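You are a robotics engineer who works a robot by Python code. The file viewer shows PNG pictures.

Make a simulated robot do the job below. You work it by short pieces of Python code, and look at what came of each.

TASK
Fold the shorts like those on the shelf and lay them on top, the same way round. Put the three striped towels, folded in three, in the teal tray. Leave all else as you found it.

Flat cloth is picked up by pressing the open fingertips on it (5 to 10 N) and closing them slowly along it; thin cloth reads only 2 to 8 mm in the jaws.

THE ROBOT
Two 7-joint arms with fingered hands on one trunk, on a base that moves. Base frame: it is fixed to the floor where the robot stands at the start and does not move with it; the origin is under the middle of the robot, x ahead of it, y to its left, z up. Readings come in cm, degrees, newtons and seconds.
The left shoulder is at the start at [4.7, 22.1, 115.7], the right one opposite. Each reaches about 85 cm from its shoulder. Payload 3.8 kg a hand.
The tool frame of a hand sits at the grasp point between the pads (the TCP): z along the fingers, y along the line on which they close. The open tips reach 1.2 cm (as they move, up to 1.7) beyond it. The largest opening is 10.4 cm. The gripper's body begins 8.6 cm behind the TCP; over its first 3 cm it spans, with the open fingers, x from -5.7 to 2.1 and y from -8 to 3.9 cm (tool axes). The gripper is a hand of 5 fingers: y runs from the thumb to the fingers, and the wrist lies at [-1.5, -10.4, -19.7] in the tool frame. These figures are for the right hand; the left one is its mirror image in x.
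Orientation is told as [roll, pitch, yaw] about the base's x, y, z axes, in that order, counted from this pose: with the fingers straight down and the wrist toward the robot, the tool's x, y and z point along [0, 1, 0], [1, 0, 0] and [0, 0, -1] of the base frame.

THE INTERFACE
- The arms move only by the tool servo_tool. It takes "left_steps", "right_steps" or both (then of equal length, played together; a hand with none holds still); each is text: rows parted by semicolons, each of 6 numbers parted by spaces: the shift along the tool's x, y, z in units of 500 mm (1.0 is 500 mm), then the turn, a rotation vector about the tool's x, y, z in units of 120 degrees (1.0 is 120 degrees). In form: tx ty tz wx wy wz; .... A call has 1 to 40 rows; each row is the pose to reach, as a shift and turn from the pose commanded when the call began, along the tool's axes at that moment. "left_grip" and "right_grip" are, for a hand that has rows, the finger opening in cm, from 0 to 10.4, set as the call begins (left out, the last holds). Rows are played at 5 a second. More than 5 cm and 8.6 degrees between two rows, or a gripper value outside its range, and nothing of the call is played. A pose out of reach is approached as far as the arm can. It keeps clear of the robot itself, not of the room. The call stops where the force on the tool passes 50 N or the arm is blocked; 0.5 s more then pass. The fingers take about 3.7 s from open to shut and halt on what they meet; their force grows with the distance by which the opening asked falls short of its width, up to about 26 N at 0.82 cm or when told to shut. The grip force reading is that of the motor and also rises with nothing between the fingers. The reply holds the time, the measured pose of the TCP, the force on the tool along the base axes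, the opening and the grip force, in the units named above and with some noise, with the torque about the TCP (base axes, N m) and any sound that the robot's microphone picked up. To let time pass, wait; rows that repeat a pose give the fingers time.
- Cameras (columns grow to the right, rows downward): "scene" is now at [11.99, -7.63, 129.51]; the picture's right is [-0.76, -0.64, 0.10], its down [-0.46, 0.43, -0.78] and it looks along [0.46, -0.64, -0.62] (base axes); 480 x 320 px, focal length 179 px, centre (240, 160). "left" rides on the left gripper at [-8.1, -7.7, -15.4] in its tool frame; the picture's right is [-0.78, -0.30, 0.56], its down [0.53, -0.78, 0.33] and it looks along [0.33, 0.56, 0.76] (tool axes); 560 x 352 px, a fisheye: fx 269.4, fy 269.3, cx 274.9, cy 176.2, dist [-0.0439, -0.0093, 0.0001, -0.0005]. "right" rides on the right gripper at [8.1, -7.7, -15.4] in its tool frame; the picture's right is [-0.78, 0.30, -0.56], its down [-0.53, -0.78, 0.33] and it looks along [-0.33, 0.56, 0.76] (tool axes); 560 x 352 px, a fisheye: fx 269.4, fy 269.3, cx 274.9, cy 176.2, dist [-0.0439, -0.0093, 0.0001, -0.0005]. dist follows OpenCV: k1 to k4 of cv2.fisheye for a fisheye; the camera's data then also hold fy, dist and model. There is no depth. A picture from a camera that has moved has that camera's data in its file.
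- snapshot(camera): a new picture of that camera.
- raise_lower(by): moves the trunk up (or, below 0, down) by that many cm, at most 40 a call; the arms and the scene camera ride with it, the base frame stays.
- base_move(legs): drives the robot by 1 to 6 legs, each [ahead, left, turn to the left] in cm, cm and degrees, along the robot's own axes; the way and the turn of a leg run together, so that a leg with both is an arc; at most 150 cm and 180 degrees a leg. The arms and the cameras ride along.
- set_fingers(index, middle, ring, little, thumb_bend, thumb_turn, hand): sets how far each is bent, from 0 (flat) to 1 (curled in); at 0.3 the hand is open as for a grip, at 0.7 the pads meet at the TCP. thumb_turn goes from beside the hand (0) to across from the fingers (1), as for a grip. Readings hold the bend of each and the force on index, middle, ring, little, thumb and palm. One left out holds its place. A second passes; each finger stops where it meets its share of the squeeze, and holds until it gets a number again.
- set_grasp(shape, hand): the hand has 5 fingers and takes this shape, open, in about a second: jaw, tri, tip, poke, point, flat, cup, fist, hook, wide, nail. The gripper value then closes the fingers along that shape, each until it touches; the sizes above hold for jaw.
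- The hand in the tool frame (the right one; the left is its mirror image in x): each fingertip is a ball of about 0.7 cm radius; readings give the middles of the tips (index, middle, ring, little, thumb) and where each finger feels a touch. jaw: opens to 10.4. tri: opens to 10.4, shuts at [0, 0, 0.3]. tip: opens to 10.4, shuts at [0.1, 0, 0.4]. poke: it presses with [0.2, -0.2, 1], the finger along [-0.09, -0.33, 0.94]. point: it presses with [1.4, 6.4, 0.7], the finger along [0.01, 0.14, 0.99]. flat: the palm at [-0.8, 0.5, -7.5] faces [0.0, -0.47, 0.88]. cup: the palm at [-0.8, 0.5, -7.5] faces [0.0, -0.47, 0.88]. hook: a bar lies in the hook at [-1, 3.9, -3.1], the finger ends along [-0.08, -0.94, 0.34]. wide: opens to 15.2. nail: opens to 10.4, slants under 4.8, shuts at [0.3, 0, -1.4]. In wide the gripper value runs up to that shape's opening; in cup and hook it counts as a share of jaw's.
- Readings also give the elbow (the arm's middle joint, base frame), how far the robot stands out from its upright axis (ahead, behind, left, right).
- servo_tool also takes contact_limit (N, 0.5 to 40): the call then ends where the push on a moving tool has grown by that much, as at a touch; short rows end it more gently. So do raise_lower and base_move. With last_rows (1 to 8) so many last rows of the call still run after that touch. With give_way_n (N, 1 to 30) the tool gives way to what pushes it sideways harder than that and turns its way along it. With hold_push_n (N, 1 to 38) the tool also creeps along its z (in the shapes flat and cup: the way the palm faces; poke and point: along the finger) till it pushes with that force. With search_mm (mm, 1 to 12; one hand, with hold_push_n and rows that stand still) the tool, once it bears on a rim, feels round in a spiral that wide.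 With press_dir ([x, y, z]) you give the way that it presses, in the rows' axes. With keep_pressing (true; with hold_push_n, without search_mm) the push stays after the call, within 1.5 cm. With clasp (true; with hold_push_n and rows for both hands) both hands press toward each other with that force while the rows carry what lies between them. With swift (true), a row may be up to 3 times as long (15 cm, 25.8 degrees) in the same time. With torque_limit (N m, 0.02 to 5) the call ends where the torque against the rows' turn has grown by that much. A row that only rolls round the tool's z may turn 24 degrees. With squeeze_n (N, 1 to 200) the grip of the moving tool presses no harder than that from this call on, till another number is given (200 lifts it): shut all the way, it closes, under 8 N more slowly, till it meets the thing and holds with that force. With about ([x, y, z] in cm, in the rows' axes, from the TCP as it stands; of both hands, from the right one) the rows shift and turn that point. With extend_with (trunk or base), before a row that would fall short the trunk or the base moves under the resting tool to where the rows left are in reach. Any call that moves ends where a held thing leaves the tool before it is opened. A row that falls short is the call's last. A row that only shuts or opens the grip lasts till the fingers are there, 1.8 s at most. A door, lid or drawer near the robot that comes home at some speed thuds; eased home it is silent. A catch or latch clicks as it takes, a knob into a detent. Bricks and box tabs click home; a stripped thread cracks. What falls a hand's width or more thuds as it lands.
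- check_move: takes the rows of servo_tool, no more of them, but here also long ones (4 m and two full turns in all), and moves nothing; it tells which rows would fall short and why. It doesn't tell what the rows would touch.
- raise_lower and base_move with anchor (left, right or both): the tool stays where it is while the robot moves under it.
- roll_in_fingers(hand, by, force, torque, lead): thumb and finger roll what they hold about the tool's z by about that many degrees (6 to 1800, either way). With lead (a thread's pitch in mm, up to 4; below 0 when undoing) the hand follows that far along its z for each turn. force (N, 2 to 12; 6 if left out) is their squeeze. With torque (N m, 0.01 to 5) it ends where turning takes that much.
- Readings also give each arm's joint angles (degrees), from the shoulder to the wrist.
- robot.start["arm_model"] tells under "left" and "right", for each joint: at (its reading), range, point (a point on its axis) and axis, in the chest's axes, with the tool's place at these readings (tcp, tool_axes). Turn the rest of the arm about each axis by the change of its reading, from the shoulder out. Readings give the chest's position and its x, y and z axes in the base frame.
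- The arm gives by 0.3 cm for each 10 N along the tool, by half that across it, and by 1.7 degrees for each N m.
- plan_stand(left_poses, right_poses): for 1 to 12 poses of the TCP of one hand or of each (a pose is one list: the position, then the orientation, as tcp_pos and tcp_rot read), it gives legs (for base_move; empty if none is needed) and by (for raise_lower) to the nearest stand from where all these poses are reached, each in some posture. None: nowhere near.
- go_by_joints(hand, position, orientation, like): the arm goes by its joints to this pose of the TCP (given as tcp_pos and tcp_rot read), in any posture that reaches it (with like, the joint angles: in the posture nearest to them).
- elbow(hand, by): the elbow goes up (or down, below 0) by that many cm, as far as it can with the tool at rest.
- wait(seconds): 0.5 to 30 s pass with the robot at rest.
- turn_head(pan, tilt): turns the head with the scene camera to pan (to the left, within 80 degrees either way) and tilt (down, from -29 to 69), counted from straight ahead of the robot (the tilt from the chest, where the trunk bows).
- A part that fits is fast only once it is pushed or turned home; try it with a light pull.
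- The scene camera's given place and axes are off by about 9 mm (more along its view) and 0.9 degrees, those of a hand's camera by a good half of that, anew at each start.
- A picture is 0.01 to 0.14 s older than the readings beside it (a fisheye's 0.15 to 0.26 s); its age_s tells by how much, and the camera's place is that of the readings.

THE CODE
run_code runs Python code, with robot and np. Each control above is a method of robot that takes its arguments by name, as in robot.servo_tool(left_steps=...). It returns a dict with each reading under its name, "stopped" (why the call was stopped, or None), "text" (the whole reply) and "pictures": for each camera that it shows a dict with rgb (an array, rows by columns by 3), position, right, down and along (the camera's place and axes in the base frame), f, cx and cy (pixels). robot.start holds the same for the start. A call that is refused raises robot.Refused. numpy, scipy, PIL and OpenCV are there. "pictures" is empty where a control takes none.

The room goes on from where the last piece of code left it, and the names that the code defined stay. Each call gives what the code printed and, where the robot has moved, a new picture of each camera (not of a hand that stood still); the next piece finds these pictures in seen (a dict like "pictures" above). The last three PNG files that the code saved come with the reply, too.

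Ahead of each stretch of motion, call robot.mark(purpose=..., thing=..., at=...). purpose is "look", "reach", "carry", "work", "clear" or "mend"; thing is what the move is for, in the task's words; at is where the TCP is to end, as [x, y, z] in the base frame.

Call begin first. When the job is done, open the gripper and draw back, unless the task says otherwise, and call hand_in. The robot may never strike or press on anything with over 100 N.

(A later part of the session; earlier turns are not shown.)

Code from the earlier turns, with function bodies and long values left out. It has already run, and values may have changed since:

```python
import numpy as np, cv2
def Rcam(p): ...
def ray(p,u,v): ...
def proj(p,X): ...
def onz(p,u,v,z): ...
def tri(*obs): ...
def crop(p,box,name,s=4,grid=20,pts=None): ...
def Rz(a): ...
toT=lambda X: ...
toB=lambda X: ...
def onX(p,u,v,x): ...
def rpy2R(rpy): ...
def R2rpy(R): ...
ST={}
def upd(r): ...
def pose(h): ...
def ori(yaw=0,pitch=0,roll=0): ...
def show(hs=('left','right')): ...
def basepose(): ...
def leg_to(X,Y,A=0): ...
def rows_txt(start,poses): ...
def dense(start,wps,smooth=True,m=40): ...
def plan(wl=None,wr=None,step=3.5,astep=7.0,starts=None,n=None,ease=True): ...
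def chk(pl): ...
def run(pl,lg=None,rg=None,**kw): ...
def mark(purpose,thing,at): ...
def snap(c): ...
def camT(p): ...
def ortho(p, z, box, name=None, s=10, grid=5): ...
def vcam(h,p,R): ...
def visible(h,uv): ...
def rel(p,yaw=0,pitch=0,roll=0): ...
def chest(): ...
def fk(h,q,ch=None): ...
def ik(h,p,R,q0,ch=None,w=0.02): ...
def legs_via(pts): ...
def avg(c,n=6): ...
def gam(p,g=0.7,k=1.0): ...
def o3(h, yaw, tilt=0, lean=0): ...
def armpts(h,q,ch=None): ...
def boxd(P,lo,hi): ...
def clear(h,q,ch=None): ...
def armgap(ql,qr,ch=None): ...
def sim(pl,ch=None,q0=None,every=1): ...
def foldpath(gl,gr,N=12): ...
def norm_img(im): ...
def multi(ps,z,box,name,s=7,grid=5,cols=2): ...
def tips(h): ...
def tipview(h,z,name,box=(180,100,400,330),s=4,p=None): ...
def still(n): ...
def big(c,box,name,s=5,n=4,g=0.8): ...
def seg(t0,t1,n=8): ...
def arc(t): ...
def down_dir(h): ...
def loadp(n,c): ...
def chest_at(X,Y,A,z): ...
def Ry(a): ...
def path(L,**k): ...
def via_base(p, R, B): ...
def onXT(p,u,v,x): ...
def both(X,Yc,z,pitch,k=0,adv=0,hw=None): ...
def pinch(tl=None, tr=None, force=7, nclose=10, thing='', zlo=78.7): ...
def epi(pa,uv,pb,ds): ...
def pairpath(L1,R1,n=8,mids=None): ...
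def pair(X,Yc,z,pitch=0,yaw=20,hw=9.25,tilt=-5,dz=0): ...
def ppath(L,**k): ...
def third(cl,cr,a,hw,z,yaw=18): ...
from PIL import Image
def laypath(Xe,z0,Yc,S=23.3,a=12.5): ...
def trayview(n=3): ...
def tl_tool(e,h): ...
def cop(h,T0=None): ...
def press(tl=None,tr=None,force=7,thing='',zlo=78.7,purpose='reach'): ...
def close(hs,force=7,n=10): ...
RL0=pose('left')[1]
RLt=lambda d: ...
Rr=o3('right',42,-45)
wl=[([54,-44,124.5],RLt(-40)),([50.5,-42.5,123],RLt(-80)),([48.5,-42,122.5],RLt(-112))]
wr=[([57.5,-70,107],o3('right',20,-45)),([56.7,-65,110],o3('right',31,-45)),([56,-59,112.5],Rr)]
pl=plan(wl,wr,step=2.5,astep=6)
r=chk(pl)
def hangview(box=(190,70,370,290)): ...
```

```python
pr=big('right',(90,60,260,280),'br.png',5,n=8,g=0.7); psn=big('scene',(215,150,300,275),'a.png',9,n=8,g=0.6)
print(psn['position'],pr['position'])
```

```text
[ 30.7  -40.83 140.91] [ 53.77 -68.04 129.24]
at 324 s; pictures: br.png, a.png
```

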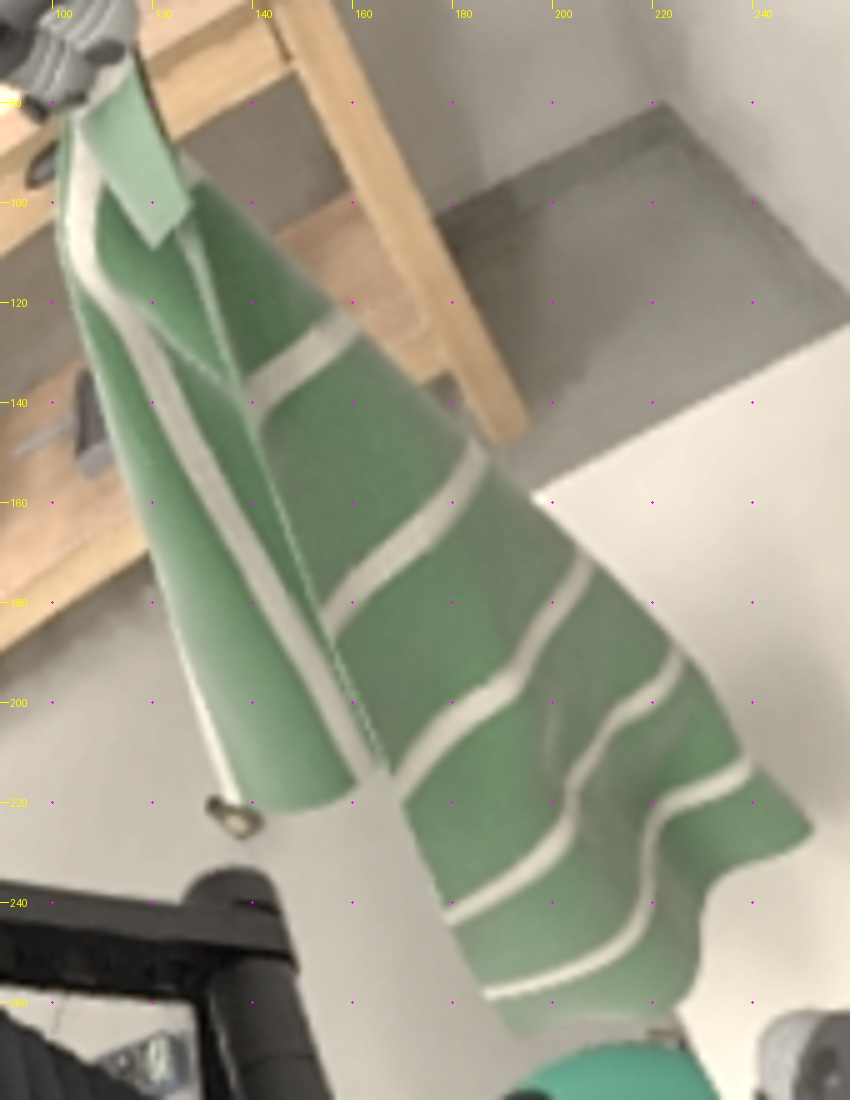

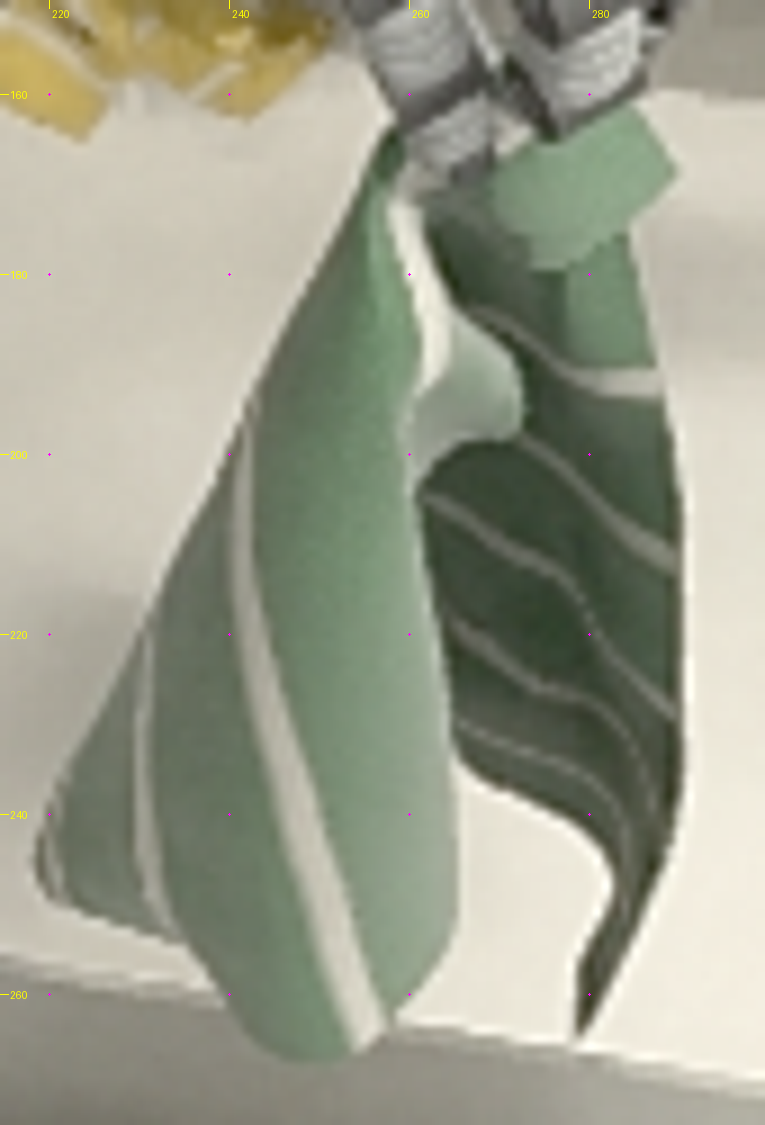

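```python
P0=pose('left')[0]
P2,e=tri((psn,255,265.3),(pr,137,220)); print('s2 end',P2,e,np.linalg.norm(P2-P0))
print('flap tip',tri((psn,289.5,168.5),(pr,127.5,100.5)),tri((psn,275,179),(pr,120.5,109)))
print('bulge',tri((psn,272,194),(pr,139,140)))
print('far corner',tri((psn,279,264.5),(pr,194,266)), 'other',tri((psn,290,235),(pr,252,225)))
def onsphere(p,u,v,C,rad):
    o=np.array(p['position']); d=ray(p,u,v); d=d[1] if isinstance(d,tuple) else d; d=np.array(d)/np.linalg.norm(d)
    b=(C-o)@d; disc=rad**2-(np.linalg.norm(C-o)**2-b*b)
    return o+d*(b+np.sqrt(max(disc,0)))
for nm,uv in (('s2',(137,220)),('mid',(149,222)),('s1',(162,215.5)),('edge',(167.5,215))):
    for rad in (21,22,23): 
        X=onsphere(pr,*uv,P0,rad); print(nm,rad,np.round(X,1),np.round(proj(psn,X),1))
```

```text
s2 end [ 40.54 -41.95 101.82] [0.68, 0.68] 22.183520634363283
flap tip (array([ 50.04, -45.84, 119.78]), [0.27, 0.27]) (array([ 48.67, -43.76, 118.51]), [0.28, 0.28])
bulge (array([ 48.62, -43.81, 114.28]), [0.27, 0.27])
far corner (array([ 43.76, -47.89,  92.65]), [0.82, 0.82]) other (array([ 52.61, -49.62,  95.53]), [3.32, 3.32])
s2 21 [ 41.5 -42.3 102.7] [256.  255.5]
s2 22 [ 41.  -41.5 101.8] [251.1 258.5]
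s2 23 [ 40.6 -40.6 101. ] [246.5 261.4]
mid 21 [ 43.1 -43.4 102.3] [261.7 248.3]
mid 22 [ 42.7 -42.5 101.3] [256.9 251.3]
mid 23 [ 42.3 -41.7 100.4] [252.3 254. ]
s1 21 [ 45.1 -43.2 101.8] [260.9 238.7]
s1 22 [ 44.8 -42.3 100.8] [256.2 241.3]
s1 23 [ 44.5 -41.4  99.9] [251.9 243.7]
edge 21 [ 45.9 -43.5 101.7] [262.7 235.3]
edge 22 [ 45.6 -42.6 100.7] [258.  237.9]
edge 23 [ 45.3 -41.7  99.7] [253.7 240.3]
at 324 s; pictures: none, as the robot has not moved
```

```python
Rr=o3('right',25,-52); G=np.array([43.6,-41.3,103.6]); zz=Rr[:,2]
wr=[(G-zz*13+[1.5,0,0],o3('right',32,-48)),(G-zz*6.5,Rr)]
pl=plan(wr=wr+[(G,Rr)],step=1.5,astep=5); r=chk(pl); sim(pl,every=3)
```

```text
right hand would fall short: row 11, 12, 13, 14, 15, 16, 17, 18 (row 11: joint 4 at its end (1 is at the shoulder); short by 0.7 cm and 1.0 degrees; the last pose is in reach with the trunk moved by 5.0 cm; with extend_with the robot looks for a place from which the rows are in reach)
right fingertips at the last pose, as now bent (base frame): [[31.8, -52.0, 103.8], [31.9, -53.1, 102.6], [32.2, -54.3, 101.5], [32.5, -56.3, 101.0], [23.6, -53.3, 103.4]]
0  | r [ 56 -58 112] e0.0 q[ 16  49  -1 117 104 -86  10] el[ 30 -86 110] c[ 5.  30.3 38.7] gap 16.0
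3  | r [ 53 -55 112] e0.0 q[  8  48   1 127 100 -80  17] el[ 27 -86 109] c[ 8.  30.5 41.7] gap 12.9
6  | r [ 50 -52 112] e0.0 q[  2  47   2 136  94 -74  25] el[ 25 -86 109] c[11.  30.8 44.7] gap 10.2
9  | r [ 48 -49 110] e0.0 q[ -7  45   0 143  85 -68  30] el[ 22 -85 108] c[14.  30.6 47.4] gap 9.6
12  | r [ 46 -46 108] e1.1 q[-12  46  -6 144  80 -59  31] el[ 20 -85 108] c[16.4 29.2 49. ] gap 9.3
15  | r [ 44 -43 105] e1.1 q[-12  45 -16 144  70 -54  33] el[ 20 -84 107] c[18.8 26.5 50.5] gap 8.1
17  | r [ 44 -41 104] e0.9 q[-13  42 -20 144  63 -54  33] el[ 19 -83 106] c[20.2 25.2 51.4] gap 8.0
at 324 s; pictures: scene
```

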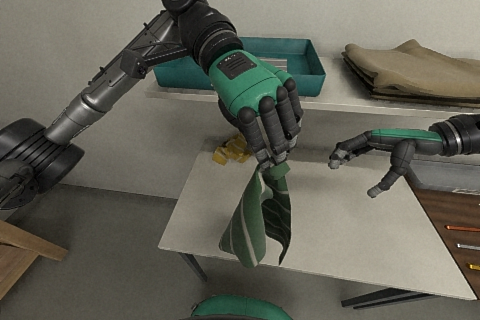

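```python
pl0,RL1=pose('left'); G=np.array([48.6,-41.3,103.6])
wl=[(pl0+[2.5,0,0],RL1),(pl0+[5,0,0],RL1)]
wr=[([54.5,-53.5,111],o3('right',33,-48)),(G-zz*7.5,Rr)]
pl=plan(wl+[wl[-1]],wr+[(G,Rr)],step=1.2,astep=4); r=chk(pl); q=sim(pl,every=4)
print('tray gap',boxd(armpts('left',q['left']),[71.5,-54,120],[102,-14,126]))
if 'short' not in r['text']:
    mark('reach','green striped towel',wr[-1][0]); run(plan(wl,wr,step=0.9,astep=3),rg=7.6); upd(robot.wait(seconds=2)); show()
    pr=big('right',(120,90,340,330),'br.png',4,n=4,g=0.7); psn=big('scene',(215,130,330,275),'a.png',7,n=4,g=0.6)
```

```text
every row is in reach
left fingertips at the last pose, as now bent (base frame): [[36.7, -56.6, 122.1], [37.0, -58.2, 122.5], [37.7, -59.7, 123.1], [38.3, -60.6, 124.7], [37.8, -57.2, 121.9]]
right fingertips at the last pose, as now bent (base frame): [[36.5, -53.6, 103.9], [36.7, -54.8, 102.6], [36.9, -56.0, 101.5], [37.2, -57.9, 101.0], [28.3, -55.0, 103.4]]
0  | l [ 49 -42 123] e0.0 q[ 68  34 -49 108 134 -90 -72] el[ 47  -6 120] c[11.2 36.4 35.3] | r [ 56 -59 112] e0.0 q[ 16  49  -2 116 104 -86  10] el[ 30 -86 110] c[ 4.7 30.2 38.4] gap 16.1
4  | l [ 51 -42 123] e0.0 q[ 70  32 -50 104 134 -92 -74] el[ 47  -6 120] c[10.3 36.6 33.3] | r [ 55 -54 111] e0.0 q[  9  47  -2 125  96 -77  19] el[ 28 -85 109] c[ 6.8 29.8 40.3] gap 12.7
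8  | l [ 52 -42 123] e0.0 q[ 71  31 -50 100 134 -94 -75] el[ 48  -7 121] c[ 9.6 36.8 31.7] | r [ 53 -50 110] e0.0 q[  3  45  -4 133  88 -69  27] el[ 26 -85 107] c[ 9.5 29.  42.7] gap 10.7
12  | l [ 54 -42 123] e0.0 q[ 71  30 -51  97 133 -95 -77] el[ 48  -7 121] c[ 9.1 37.  30.5] | r [ 51 -46 108] e0.0 q[ -2  42 -10 138  76 -63  33] el[ 24 -83 106] c[12.5 28.  45. ] gap 9.4
16  | l [ 54 -42 123] e0.0 q[ 71  30 -51  97 133 -95 -77] el[ 48  -7 121] c[ 9.1 37.  30.5] | r [ 49 -43 105] e0.0 q[ -4  38 -18 139  66 -60  34] el[ 23 -82 105] c[15.2 26.7 46.6] gap 8.2
18  | l [ 54 -42 123] e0.0 q[ 71  30 -51  97 133 -95 -77] el[ 48  -7 121] c[ 9.1 37.  30.5] | r [ 49 -41 104] e0.0 q[ -5  37 -21 138  63 -59  34] el[ 22 -81 104] c[16.2 25.8 47.2] gap 8.1
tray gap 7.059874939021386
t 329.7 stopped None
left [ 53.52 -41.9  122.51] [  16.7  -22.4 -150.5] F [ 0.03  0.54 -0.3 ] open 0.0 gf 25.6 ff [0.0, 0.0, 0.0, 0.0, 0.0, 0.0] elb [ 47.87  -7.3  121.  ] q [71.5, 30.2, -50.7, 96.9, 133.8, -95.1, -76.6]
right [ 51.09 -46.59 108.24] [51.9 -0.3 25.3] F [-0.09 -0.35  0.4 ] open 7.46 gf 0.1 ff [0.0, 0.1, 0.0, 0.0, 0.0, 0.0] elb [ 23.97 -83.77 106.6 ] q [-1.5, 43.0, -8.5, 138.1, 78.5, -63.0, 32.8]
at 330 s; pictures: scene, right, left, br.png, a.png
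```

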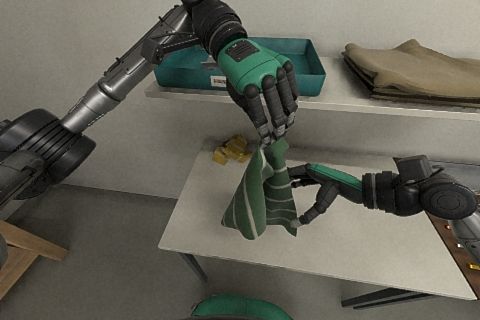

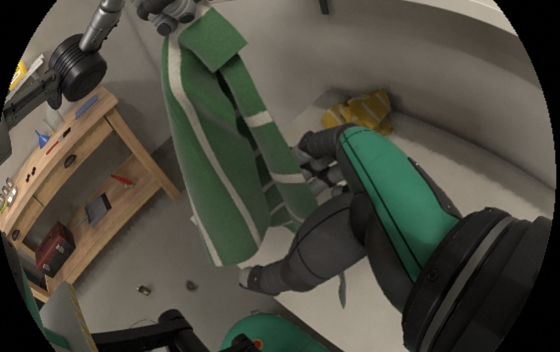

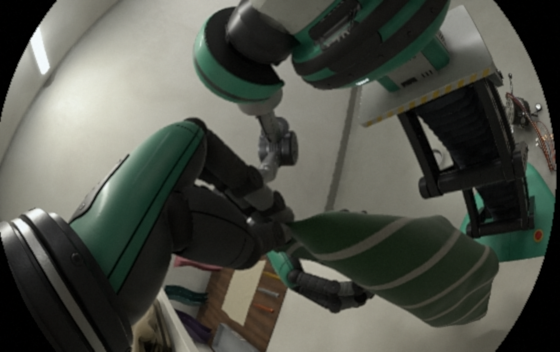

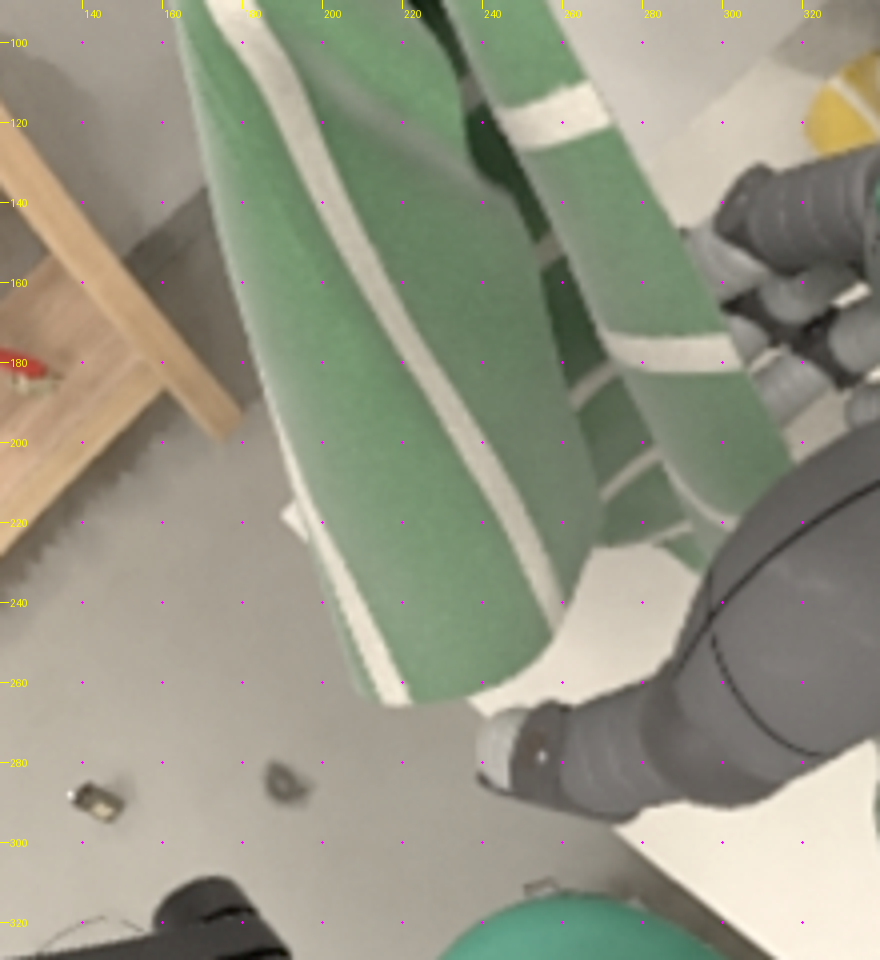

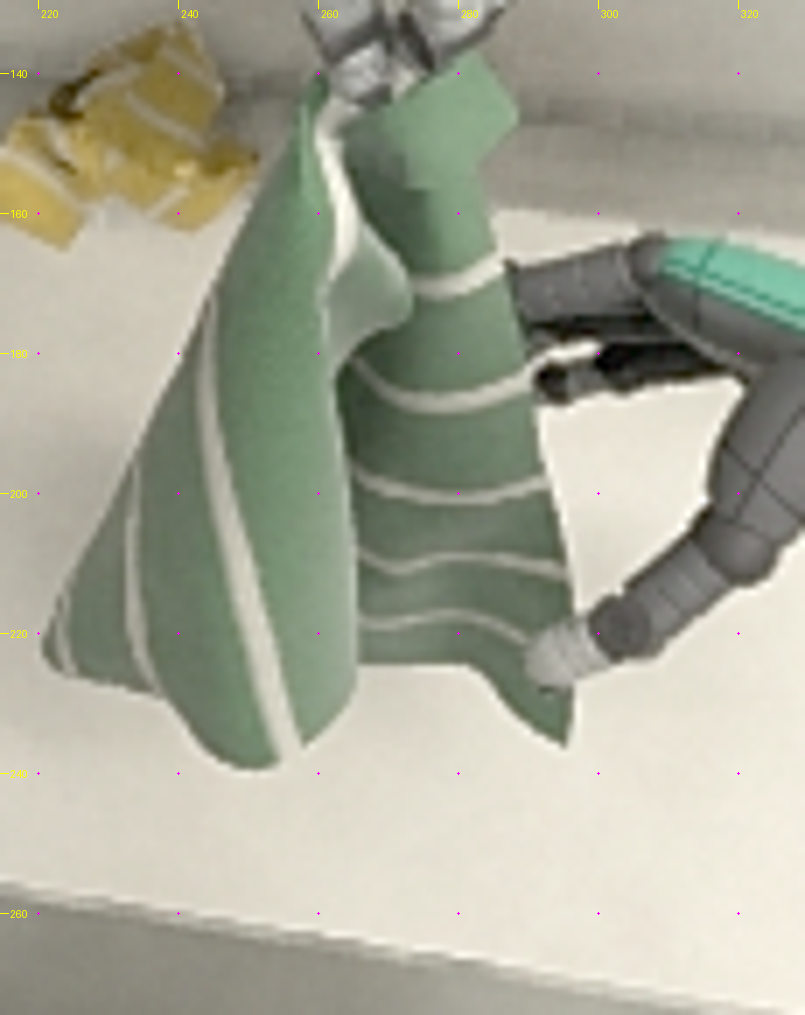

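```python
P0=pose('left')[0]
print('edge',tri((psn,286,166.5),(pr,270,115)),tri((psn,290.5,183.5),(pr,303,178)))
P2,e=tri((psn,255.5,237),(pr,218,265)); print('s2 end',P2,e,np.linalg.norm(P2-P0))
for nm,uv in (('mid',(240,261)),('s1',(258,247)),('edge',(268.5,220))):
    for rad in (21,22,23): 
        X=onsphere(pr,*uv,P0,rad); print(nm,rad,np.round(X,1),np.round(proj(psn,X),1))
print(tips('right'),pr['position'])
```

```text
edge (array([ 53.95, -46.27, 115.69]), [0.16, 0.16]) (array([ 53.51, -47.87, 111.43]), [0.3, 0.3])
s2 end [ 45.57 -41.73 102.46] [0.56, 0.56] 21.57127671169536
mid 21 [ 47.8 -42.7 102.3] [259.8 225.1]
mid 22 [ 47.8 -42.1 101.3] [256.5 226.5]
mid 23 [ 47.9 -41.4 100.2] [253.4 227.9]
s1 21 [ 50.  -42.8 101.8] [260.5 216.7]
s1 22 [ 50.2 -42.2 100.8] [257.5 217.9]
s1 23 [ 50.3 -41.6  99.7] [254.7 218.9]
edge 21 [ 52.9 -41.3 101.5] [255.1 205.3]
edge 22 [ 53.2 -40.7 100.5] [252.3 206.1]
edge 23 [ 53.4 -40.1  99.6] [249.7 206.8]
[[ 54.9  -44.08 108.51]
 [ 55.32 -45.09 107.25]
 [ 56.03 -46.12 106.14]
 [ 56.93 -48.02 105.79]
 [ 46.84 -48.3  108.  ]] [ 47.09 -56.39 124.14]
at 330 s; pictures: none, as the robot has not moved
```

```python
pl0,RL1=pose('left'); pr0=pose('right')[0]
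wl=[(pl0,RL1),(pl0+[0.3,0,0],Rz(np.radians(35))@RL1)]
wr=[(pr0-zz*7.5,Rr),(pr0-zz*9+[-1.5,-0.5,-1.5],Rr)]
pl=plan(wl,wr,step=1.6,astep=4); r=chk(pl); q=sim(pl,every=4)
if 'short' not in r['text']:
    mark('mend','green striped towel',wr[-1][0]); run(pl,rg=8.6); upd(robot.wait(seconds=2.5)); show()
    pr=big('right',(90,70,310,310),'br.png',4,n=4,g=0.7); psn=big('scene',(215,130,330,275),'a.png',7,n=4,g=0.6)
```

```text
every row is in reach
left fingertips at the last pose, as now bent (base frame): [[36.8, -57.0, 122.0], [37.9, -58.1, 122.5], [39.4, -58.9, 123.1], [40.4, -59.2, 124.7], [38.0, -56.8, 121.9]]
right fingertips at the last pose, as now bent (base frame): [[36.7, -66.5, 112.5], [36.8, -67.7, 111.2], [37.0, -68.9, 110.1], [37.2, -70.9, 109.7], [27.7, -67.9, 112.1]]
0  | l [ 54 -42 123] e0.0 q[ 71  30 -51  97 134 -95 -77] el[ 48  -7 121] c[ 9.2 37.1 30.5] | r [ 51 -47 109] e0.0 q[ -1  43  -7 138  80 -64  33] el[ 24 -84 107] c[11.6 28.6 44.5] gap 9.9
4  | l [ 54 -42 123] e0.0 q[ 71  30 -51  97 134 -95 -77] el[ 48  -7 121] c[ 9.2 37.1 30.5] | r [ 53 -52 112] e0.0 q[  3  46   1 134  91 -69  31] el[ 26 -85 108] c[ 8.8 30.3 42.4] gap 9.6
8  | l [ 54 -42 123] e0.0 q[ 69  38 -49 106 130 -83 -68] el[ 46  -4 121] c[11.3 37.1 34.1] | r [ 53 -53 113] e0.0 q[  1  47   4 134  92 -70  30] el[ 25 -86 108] c[ 9.  30.6 42.6] gap 10.3
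12  | l [ 54 -42 123] e0.0 q[ 67  46 -48 116 124 -70 -57] el[ 43  -1 121] c[12.4 38.1 38.9] | r [ 53 -53 112] e0.0 q[ -2  46   7 134  93 -71  29] el[ 24 -86 108] c[ 9.4 30.8 43.1] gap 11.0
14  | l [ 54 -42 123] e0.0 q[ 67  49 -48 120 121 -66 -52] el[ 42   0 121] c[12.4 38.7 40.7] | r [ 53 -54 112] e0.0 q[ -3  46   8 135  94 -71  28] el[ 24 -86 108] c[ 9.6 30.9 43.2] gap 11.2
t 335.9 stopped None
left [ 53.82 -41.98 122.54] [  17.   -22.5 -115.7] F [ 0.19  0.38 -0.4 ] open 0.0 gf 26.1 ff [0.0, 0.0, 0.0, 0.0, 0.0, 0.0] elb [ 42.31   0.4  121.29] q [66.5, 48.5, -47.7, 120.4, 120.4, -65.5, -52.0]
right [ 52.54 -53.47 112.3 ] [52.   0.1 24.7] F [ 0.   -0.32  0.5 ] open 8.45 gf 0.1 ff [0.0, 0.1, 0.1, 0.0, 0.1, 0.0] elb [ 23.49 -85.72 108.61] q [-3.1, 46.8, 7.7, 134.8, 93.7, -70.4, 28.3]
at 336 s; pictures: scene, right, left, br.png, a.png
```

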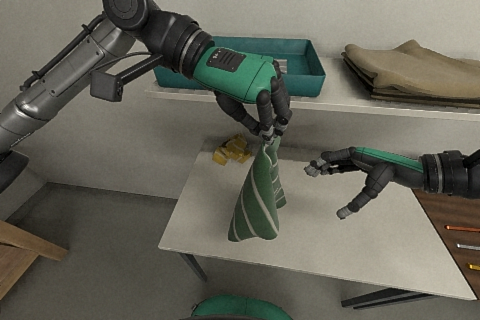

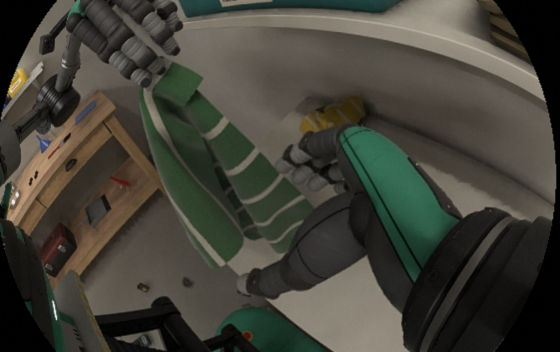

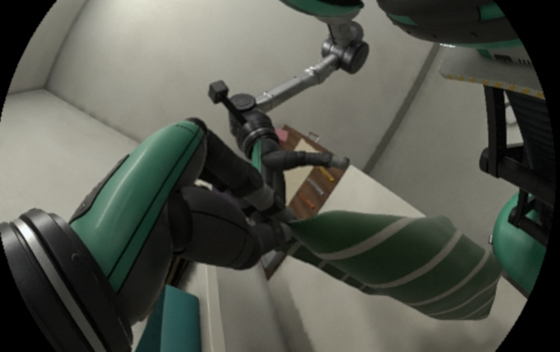

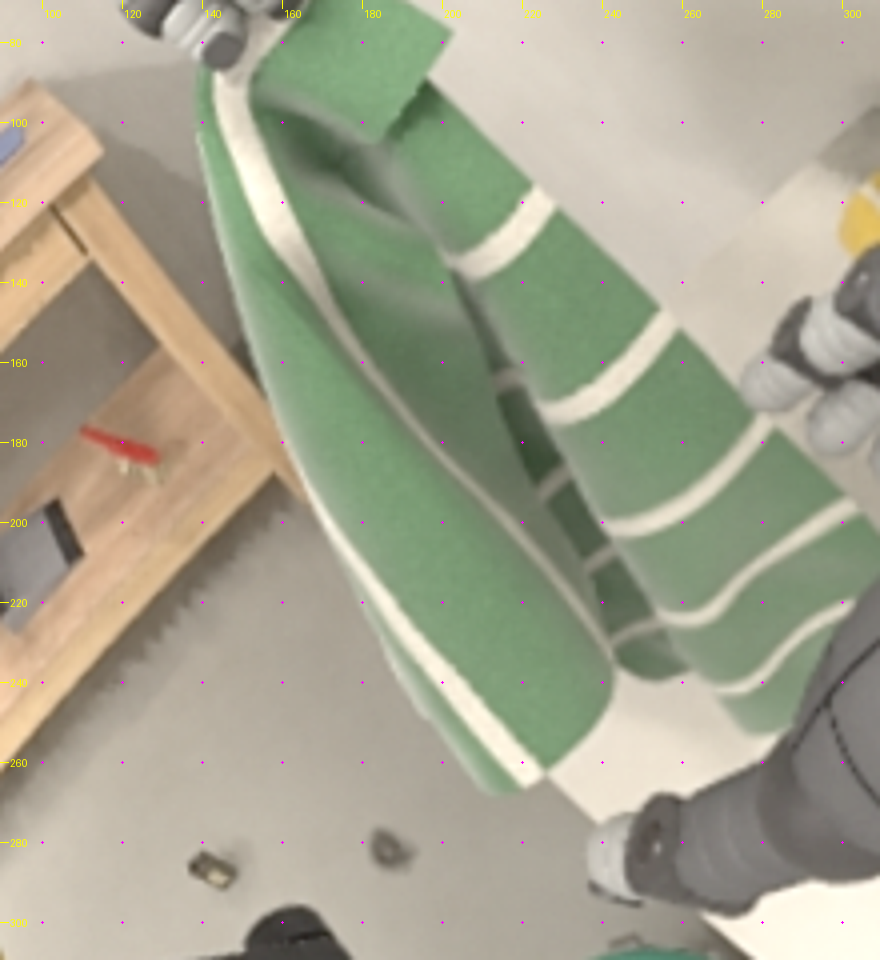

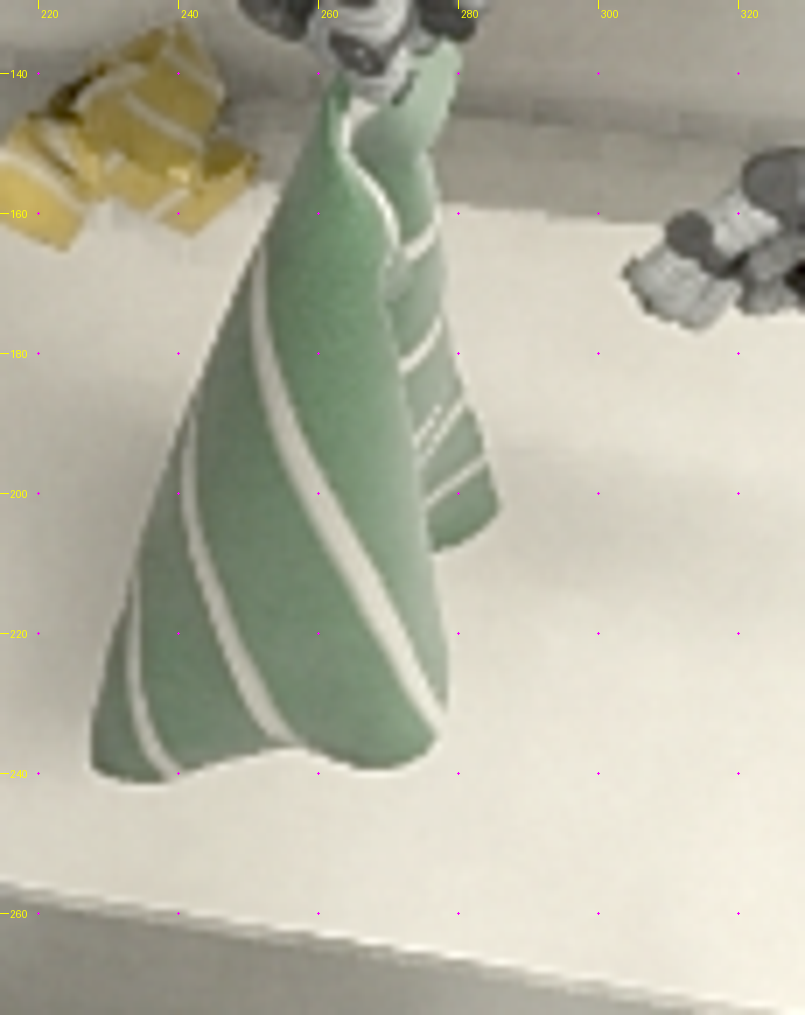

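```python
P0=pose('left')[0]
P2,e=tri((psn,276.5,234),(pr,223,264)); print('s2 end',P2,e,np.linalg.norm(P2-P0))
for nm,uv in (('left',(212,267)),('s2',(223,264)),('mid',(236,254)),('mid2',(243,241)),('s1',(242,231))):
    for rad in (21,22): 
        X=onsphere(pr,*uv,P0,rad); print(nm,rad,np.round(X,1),np.round(proj(psn,X),1))
print('panel edge',tri((psn,276.5,161),(pr,226,118)),tri((psn,277.5,175),(pr,257,148)),tri((psn,281,187),(pr,281,174)),tri((psn,284,195),(pr,302,195)))
for nm,uv,rad in (('b2',(205,137),7.5),('b3',(226,173),12.2),('b4',(243,201),17),('b5',(256,223),21.8),('b6',(269,242),26.6)):
    o=np.array(pr['position']); d=np.array(ray(pr,*uv)); d=d[1] if d.ndim>1 else d; d/=np.linalg.norm(d); b=(P0-o)@d; disc=rad**2-(np.linalg.norm(P0-o)**2-b*b)
    print(nm,np.round(o+d*(b+np.sqrt(max(disc,0))),1),disc)
print(tips('right'),pr['position'])
```

```text
s2 end [ 47.15 -46.1  102.2 ] [0.76, 0.76] 21.802089181197072
left 21 [ 46.7 -45.4 103.1] [272.4 230.6]
left 22 [ 46.6 -44.6 101.9] [267.9 232.6]
s2 21 [ 47.8 -46.  102.8] [275.2 226.3]
s2 22 [ 47.8 -45.2 101.6] [270.8 228.2]
mid 21 [ 49.7 -46.1 102.4] [275.1 219.1]
mid 22 [ 49.7 -45.3 101.2] [270.9 220.7]
mid2 21 [ 51.4 -45.3 101.9] [271.3 212.4]
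mid2 22 [ 51.5 -44.5 100.8] [267.5 213.8]
s1 21 [ 52.3 -44.  101.7] [265.9 208.8]
s1 22 [ 52.5 -43.2 100.6] [262.3 210. ]
panel edge (array([ 56.57, -44.57, 115.19]), [0.76, 0.76]) (array([ 57.44, -45.41, 110.38]), [1.15, 1.15]) (array([ 57.77, -46.76, 106.18]), [1.52, 1.52]) (array([ 58.45, -48.1 , 102.15]), [1.66, 1.66])
b2 [ 54.7 -44.1 115.4] 5.52482200199961
b3 [ 54.6 -44.2 110.6] 42.866908329007
b4 [ 54.5 -44.2 105.7] 129.44933467446026
b5 [ 54.4 -44.1 100.8] 269.9044015583686
b6 [ 54.2 -44.6  96.1] 459.04033027091947
[[ 56.78 -50.75 112.56]
 [ 57.3  -51.92 111.12]
 [ 57.84 -52.84 110.15]
 [ 58.83 -54.9  109.85]
 [ 47.85 -55.36 112.16]] [ 48.61 -63.21 128.24]
at 336 s; pictures: none, as the robot has not moved
```

```python
Rr=o3('right',19,-52); G=np.array([49.4,-44.3,104.0])
wr=[([49.8,-50.5,108],Rr),([49.5,-48.0,106],Rr)]
pl=plan(wr=wr+[(G,Rr)],step=1.2,astep=4); r=chk(pl); q=sim(pl,every=3)
if 'short' not in r['text']:
    mark('reach','green striped towel',G); run(plan(wr=wr,step=0.9,astep=4),rg=6.3); show(['right'])
    pr=avg('right',4); T=tips('right'); d=G-pose('right')[0]
    crop(dict(pr,rgb=np.clip(pr['rgb']*1.6,0,255).astype(np.uint8)),(160,100,360,320),'br.png',5,20,pts=list(T[[0,1,2,4]])+list(T[[0,1,2,4]]+d))
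    psn=big('scene',(215,130,330,275),'a.png',7,n=4,g=0.6)
```

```text
every row is in reach
right fingertips at the last pose, as now bent (base frame): [[37.3, -57.3, 104.2], [37.3, -58.5, 102.8], [37.4, -59.6, 101.8], [37.4, -61.9, 101.6], [27.2, -57.7, 103.8]]
0  | r [ 52 -53 112] e0.0 q[ -5  46   8 136  92 -70  29] el[ 23 -86 108] c[10.  31.  43.6] gap 11.3
3  | r [ 51 -52 109] e0.0 q[-12  44   7 141  85 -65  30] el[ 20 -85 108] c[12.4 30.9 45.6] gap 12.1
6  | r [ 50 -49 107] e0.0 q[-17  42   3 143  77 -61  31] el[ 18 -84 107] c[14.4 29.3 46.9] gap 12.9
9  | r [ 49 -47 105] e0.0 q[-15  40  -5 142  69 -59  33] el[ 19 -83 106] c[15.3 27.5 47.1] gap 11.5
12  | r [ 49 -44 104] e0.0 q[-13  37 -12 141  62 -58  35] el[ 19 -81 105] c[16.  26.2 47.2] gap 10.0
t 339.1 stopped None
right [ 49.44 -48.   106.03] [52.3  0.1 19.2] F [ 0.   -0.32  0.6 ] open 6.31 gf 0.1 ff [0.0, 0.0, 0.1, 0.0, 0.1, 0.0] elb [ 18.44 -83.43 106.58] q [-16.0, 41.4, -1.4, 142.7, 73.1, -59.2, 32.1]
at 339 s; pictures: scene, right, br.png, a.png
```

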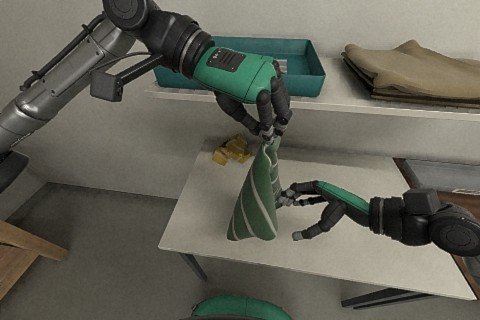

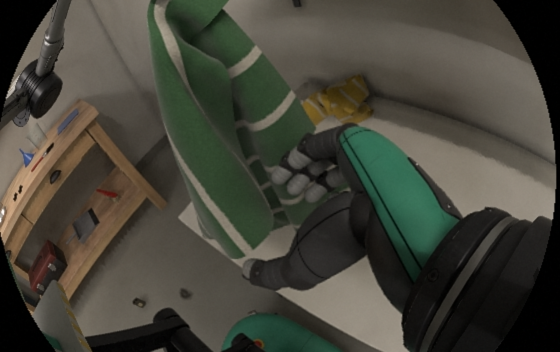

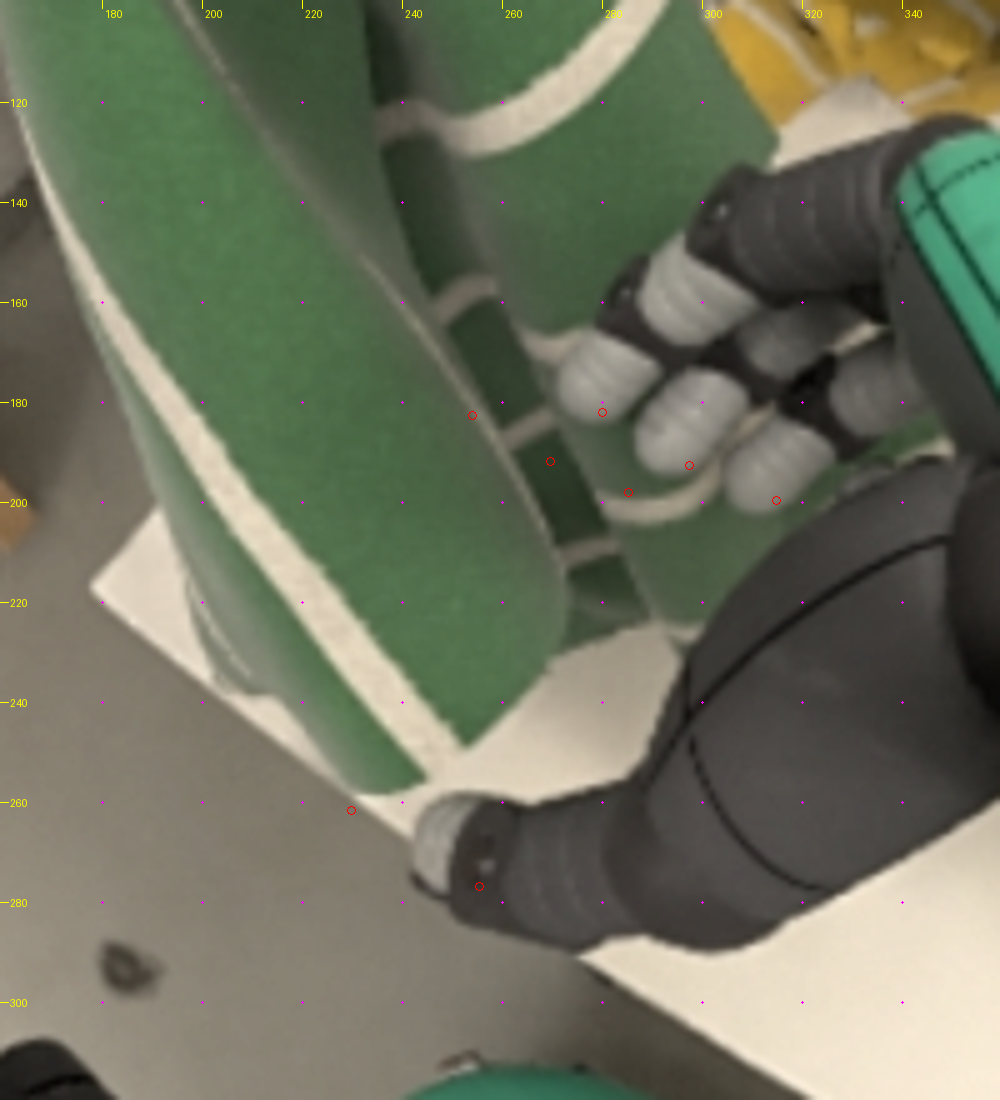

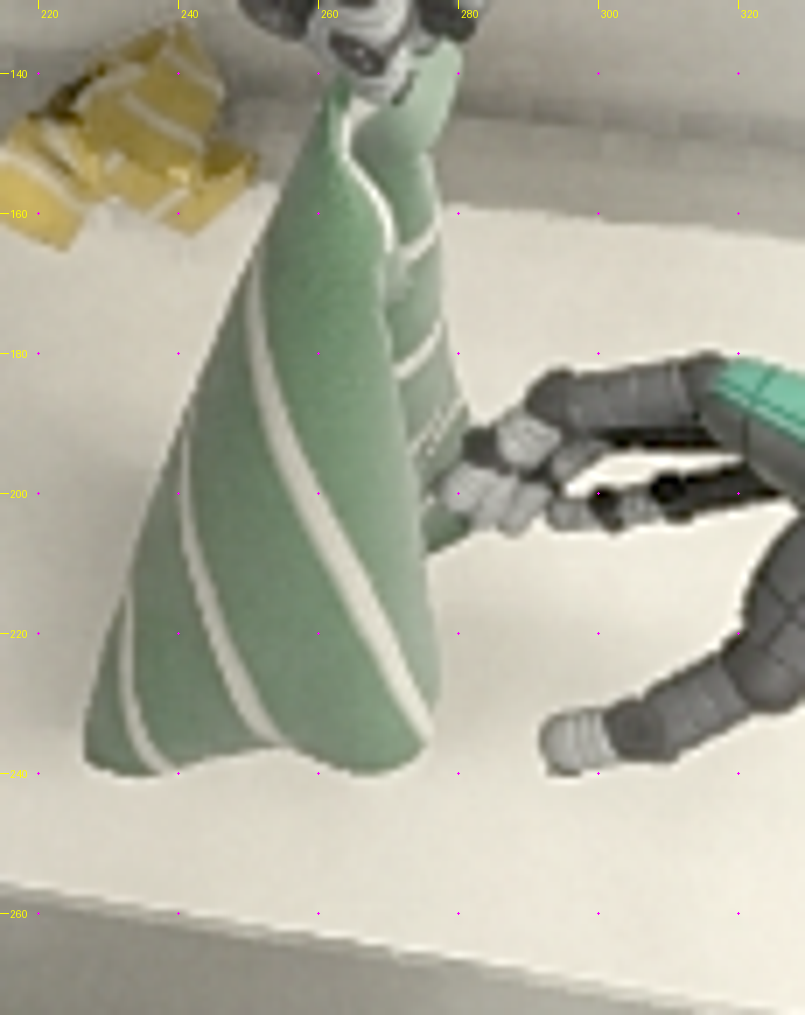

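```python
G=np.array([49.9,-43.8,104.1]); mark('reach','green striped towel',G)
run(plan(wr=[([49.8,-46,105],Rr),(G,Rr)],step=0.8)); show(['right'])
pr=avg('right',2); crop(dict(pr,rgb=np.clip(pr['rgb']*1.6,0,255).astype(np.uint8)),(160,80,380,320),'br.png',4,20)
psn=big('scene',(215,130,330,275),'a.png',7,n=2,g=0.6)
```

```text
t 341.0 stopped None
right [ 49.98 -43.8  104.06] [51.9 -0.2 18.8] F [-0.03 -0.22  0.4 ] open 6.31 gf 0.1 ff [0.1, 0.1, 0.0, 0.0, 0.1, 0.1] elb [ 20.12 -81.17 104.61] q [-10.3, 37.1, -13.8, 140.6, 61.1, -57.6, 36.3]
at 342 s; pictures: scene, right, br.png, a.png
```

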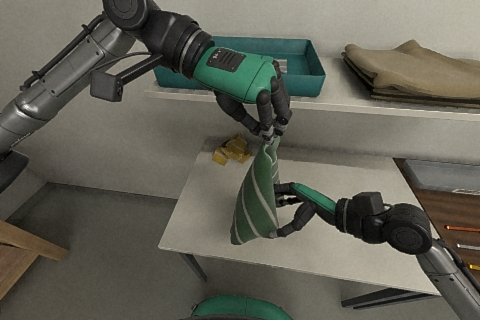

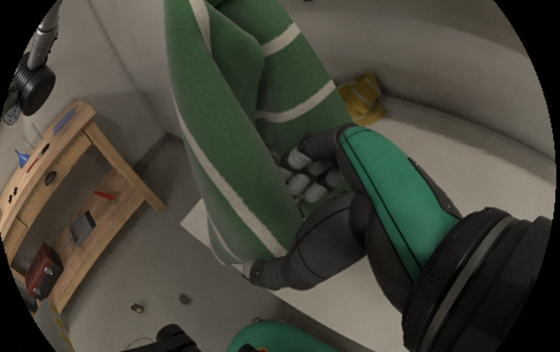

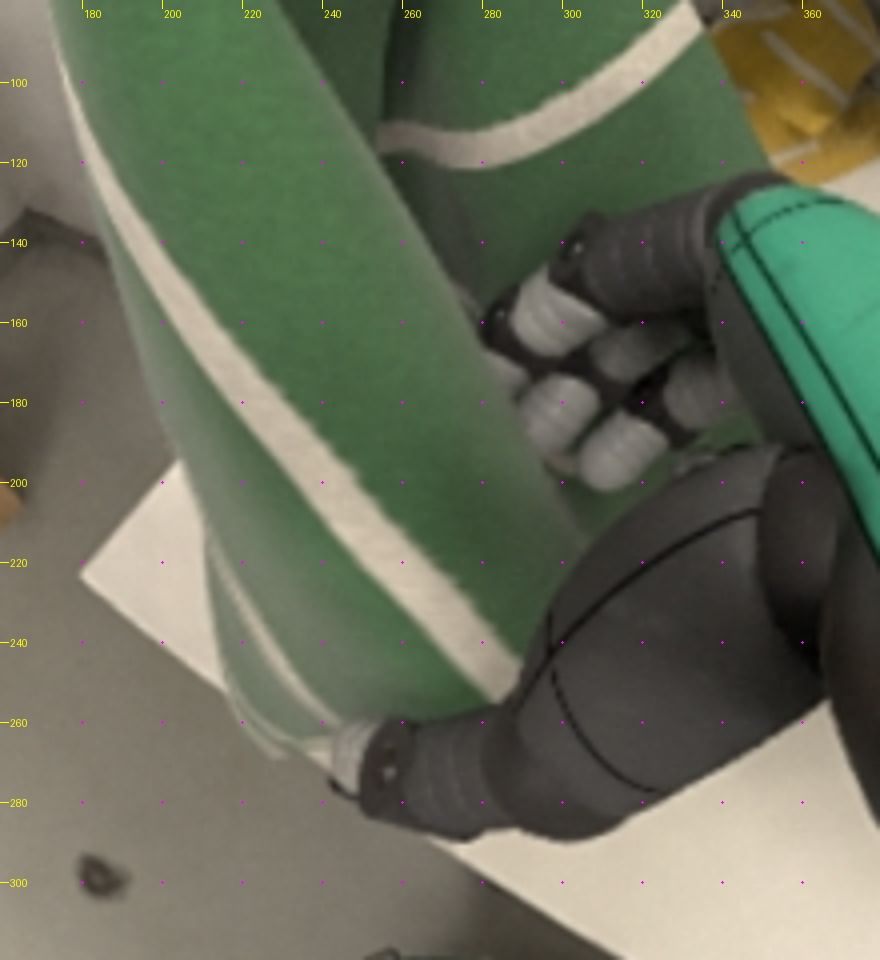

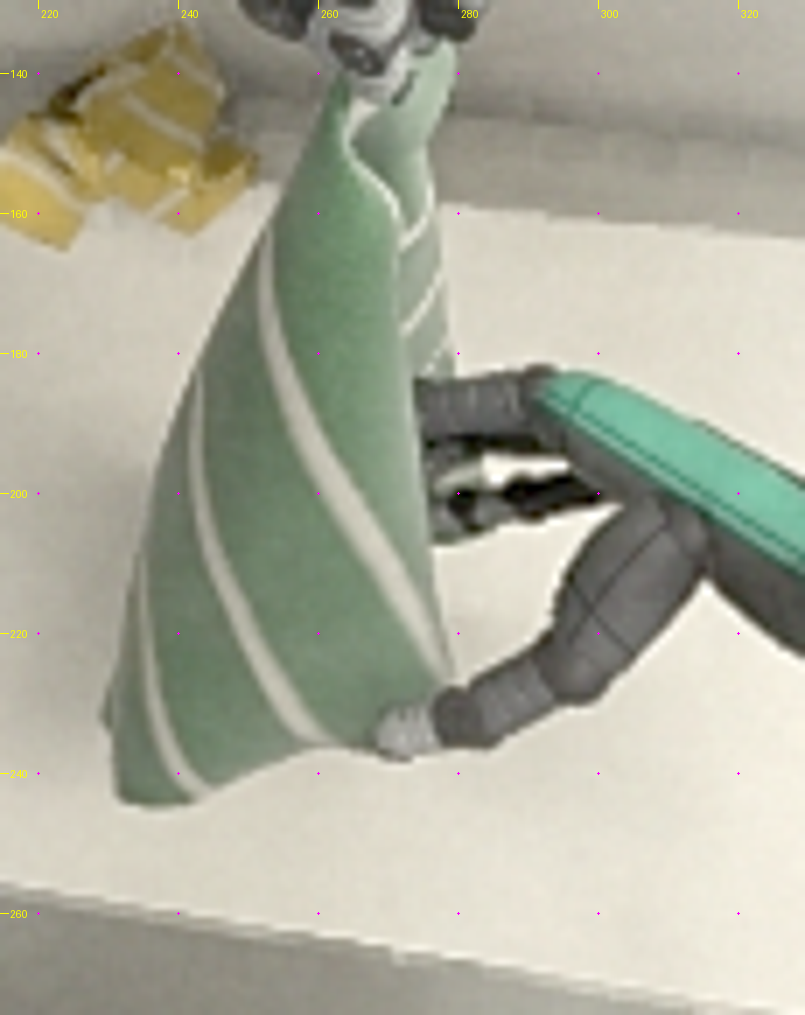

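```python
upd(robot.servo_tool(right_steps=still(1),right_grip=0)); show(['right'])
if ST['right_opening']>0.3: upd(robot.servo_tool(right_steps=still(1),right_grip=0)); show(['right'])
pr=avg('right',2); crop(dict(pr,rgb=np.clip(pr['rgb']*1.6,0,255).astype(np.uint8)),(160,80,380,320),'br.png',4,20)
psn=big('scene',(215,130,330,275),'a.png',7,n=2,g=0.6); print(ST['right_fingertips'])
```

```text
t 346.2 stopped None
right [ 50.   -43.81 104.06] [51.9 -0.2 18.8] F [-0.25 -0.19  0.7 ] open 0.0 gf 26.2 ff [0.0, 0.1, 0.0, 0.1, 0.1, 0.0] elb [ 20.12 -81.17 104.61] q [-10.3, 37.1, -13.7, 140.6, 61.1, -57.7, 36.3]
[[0.55, 0.19, 0.44], [-1.18, 0.4, 0.35], [-2.81, -0.05, 0.15], [-4.23, 4.12, -1.23], [-0.05, -0.82, 0.4]]
at 347 s; pictures: scene, right, br.png, a.png
```

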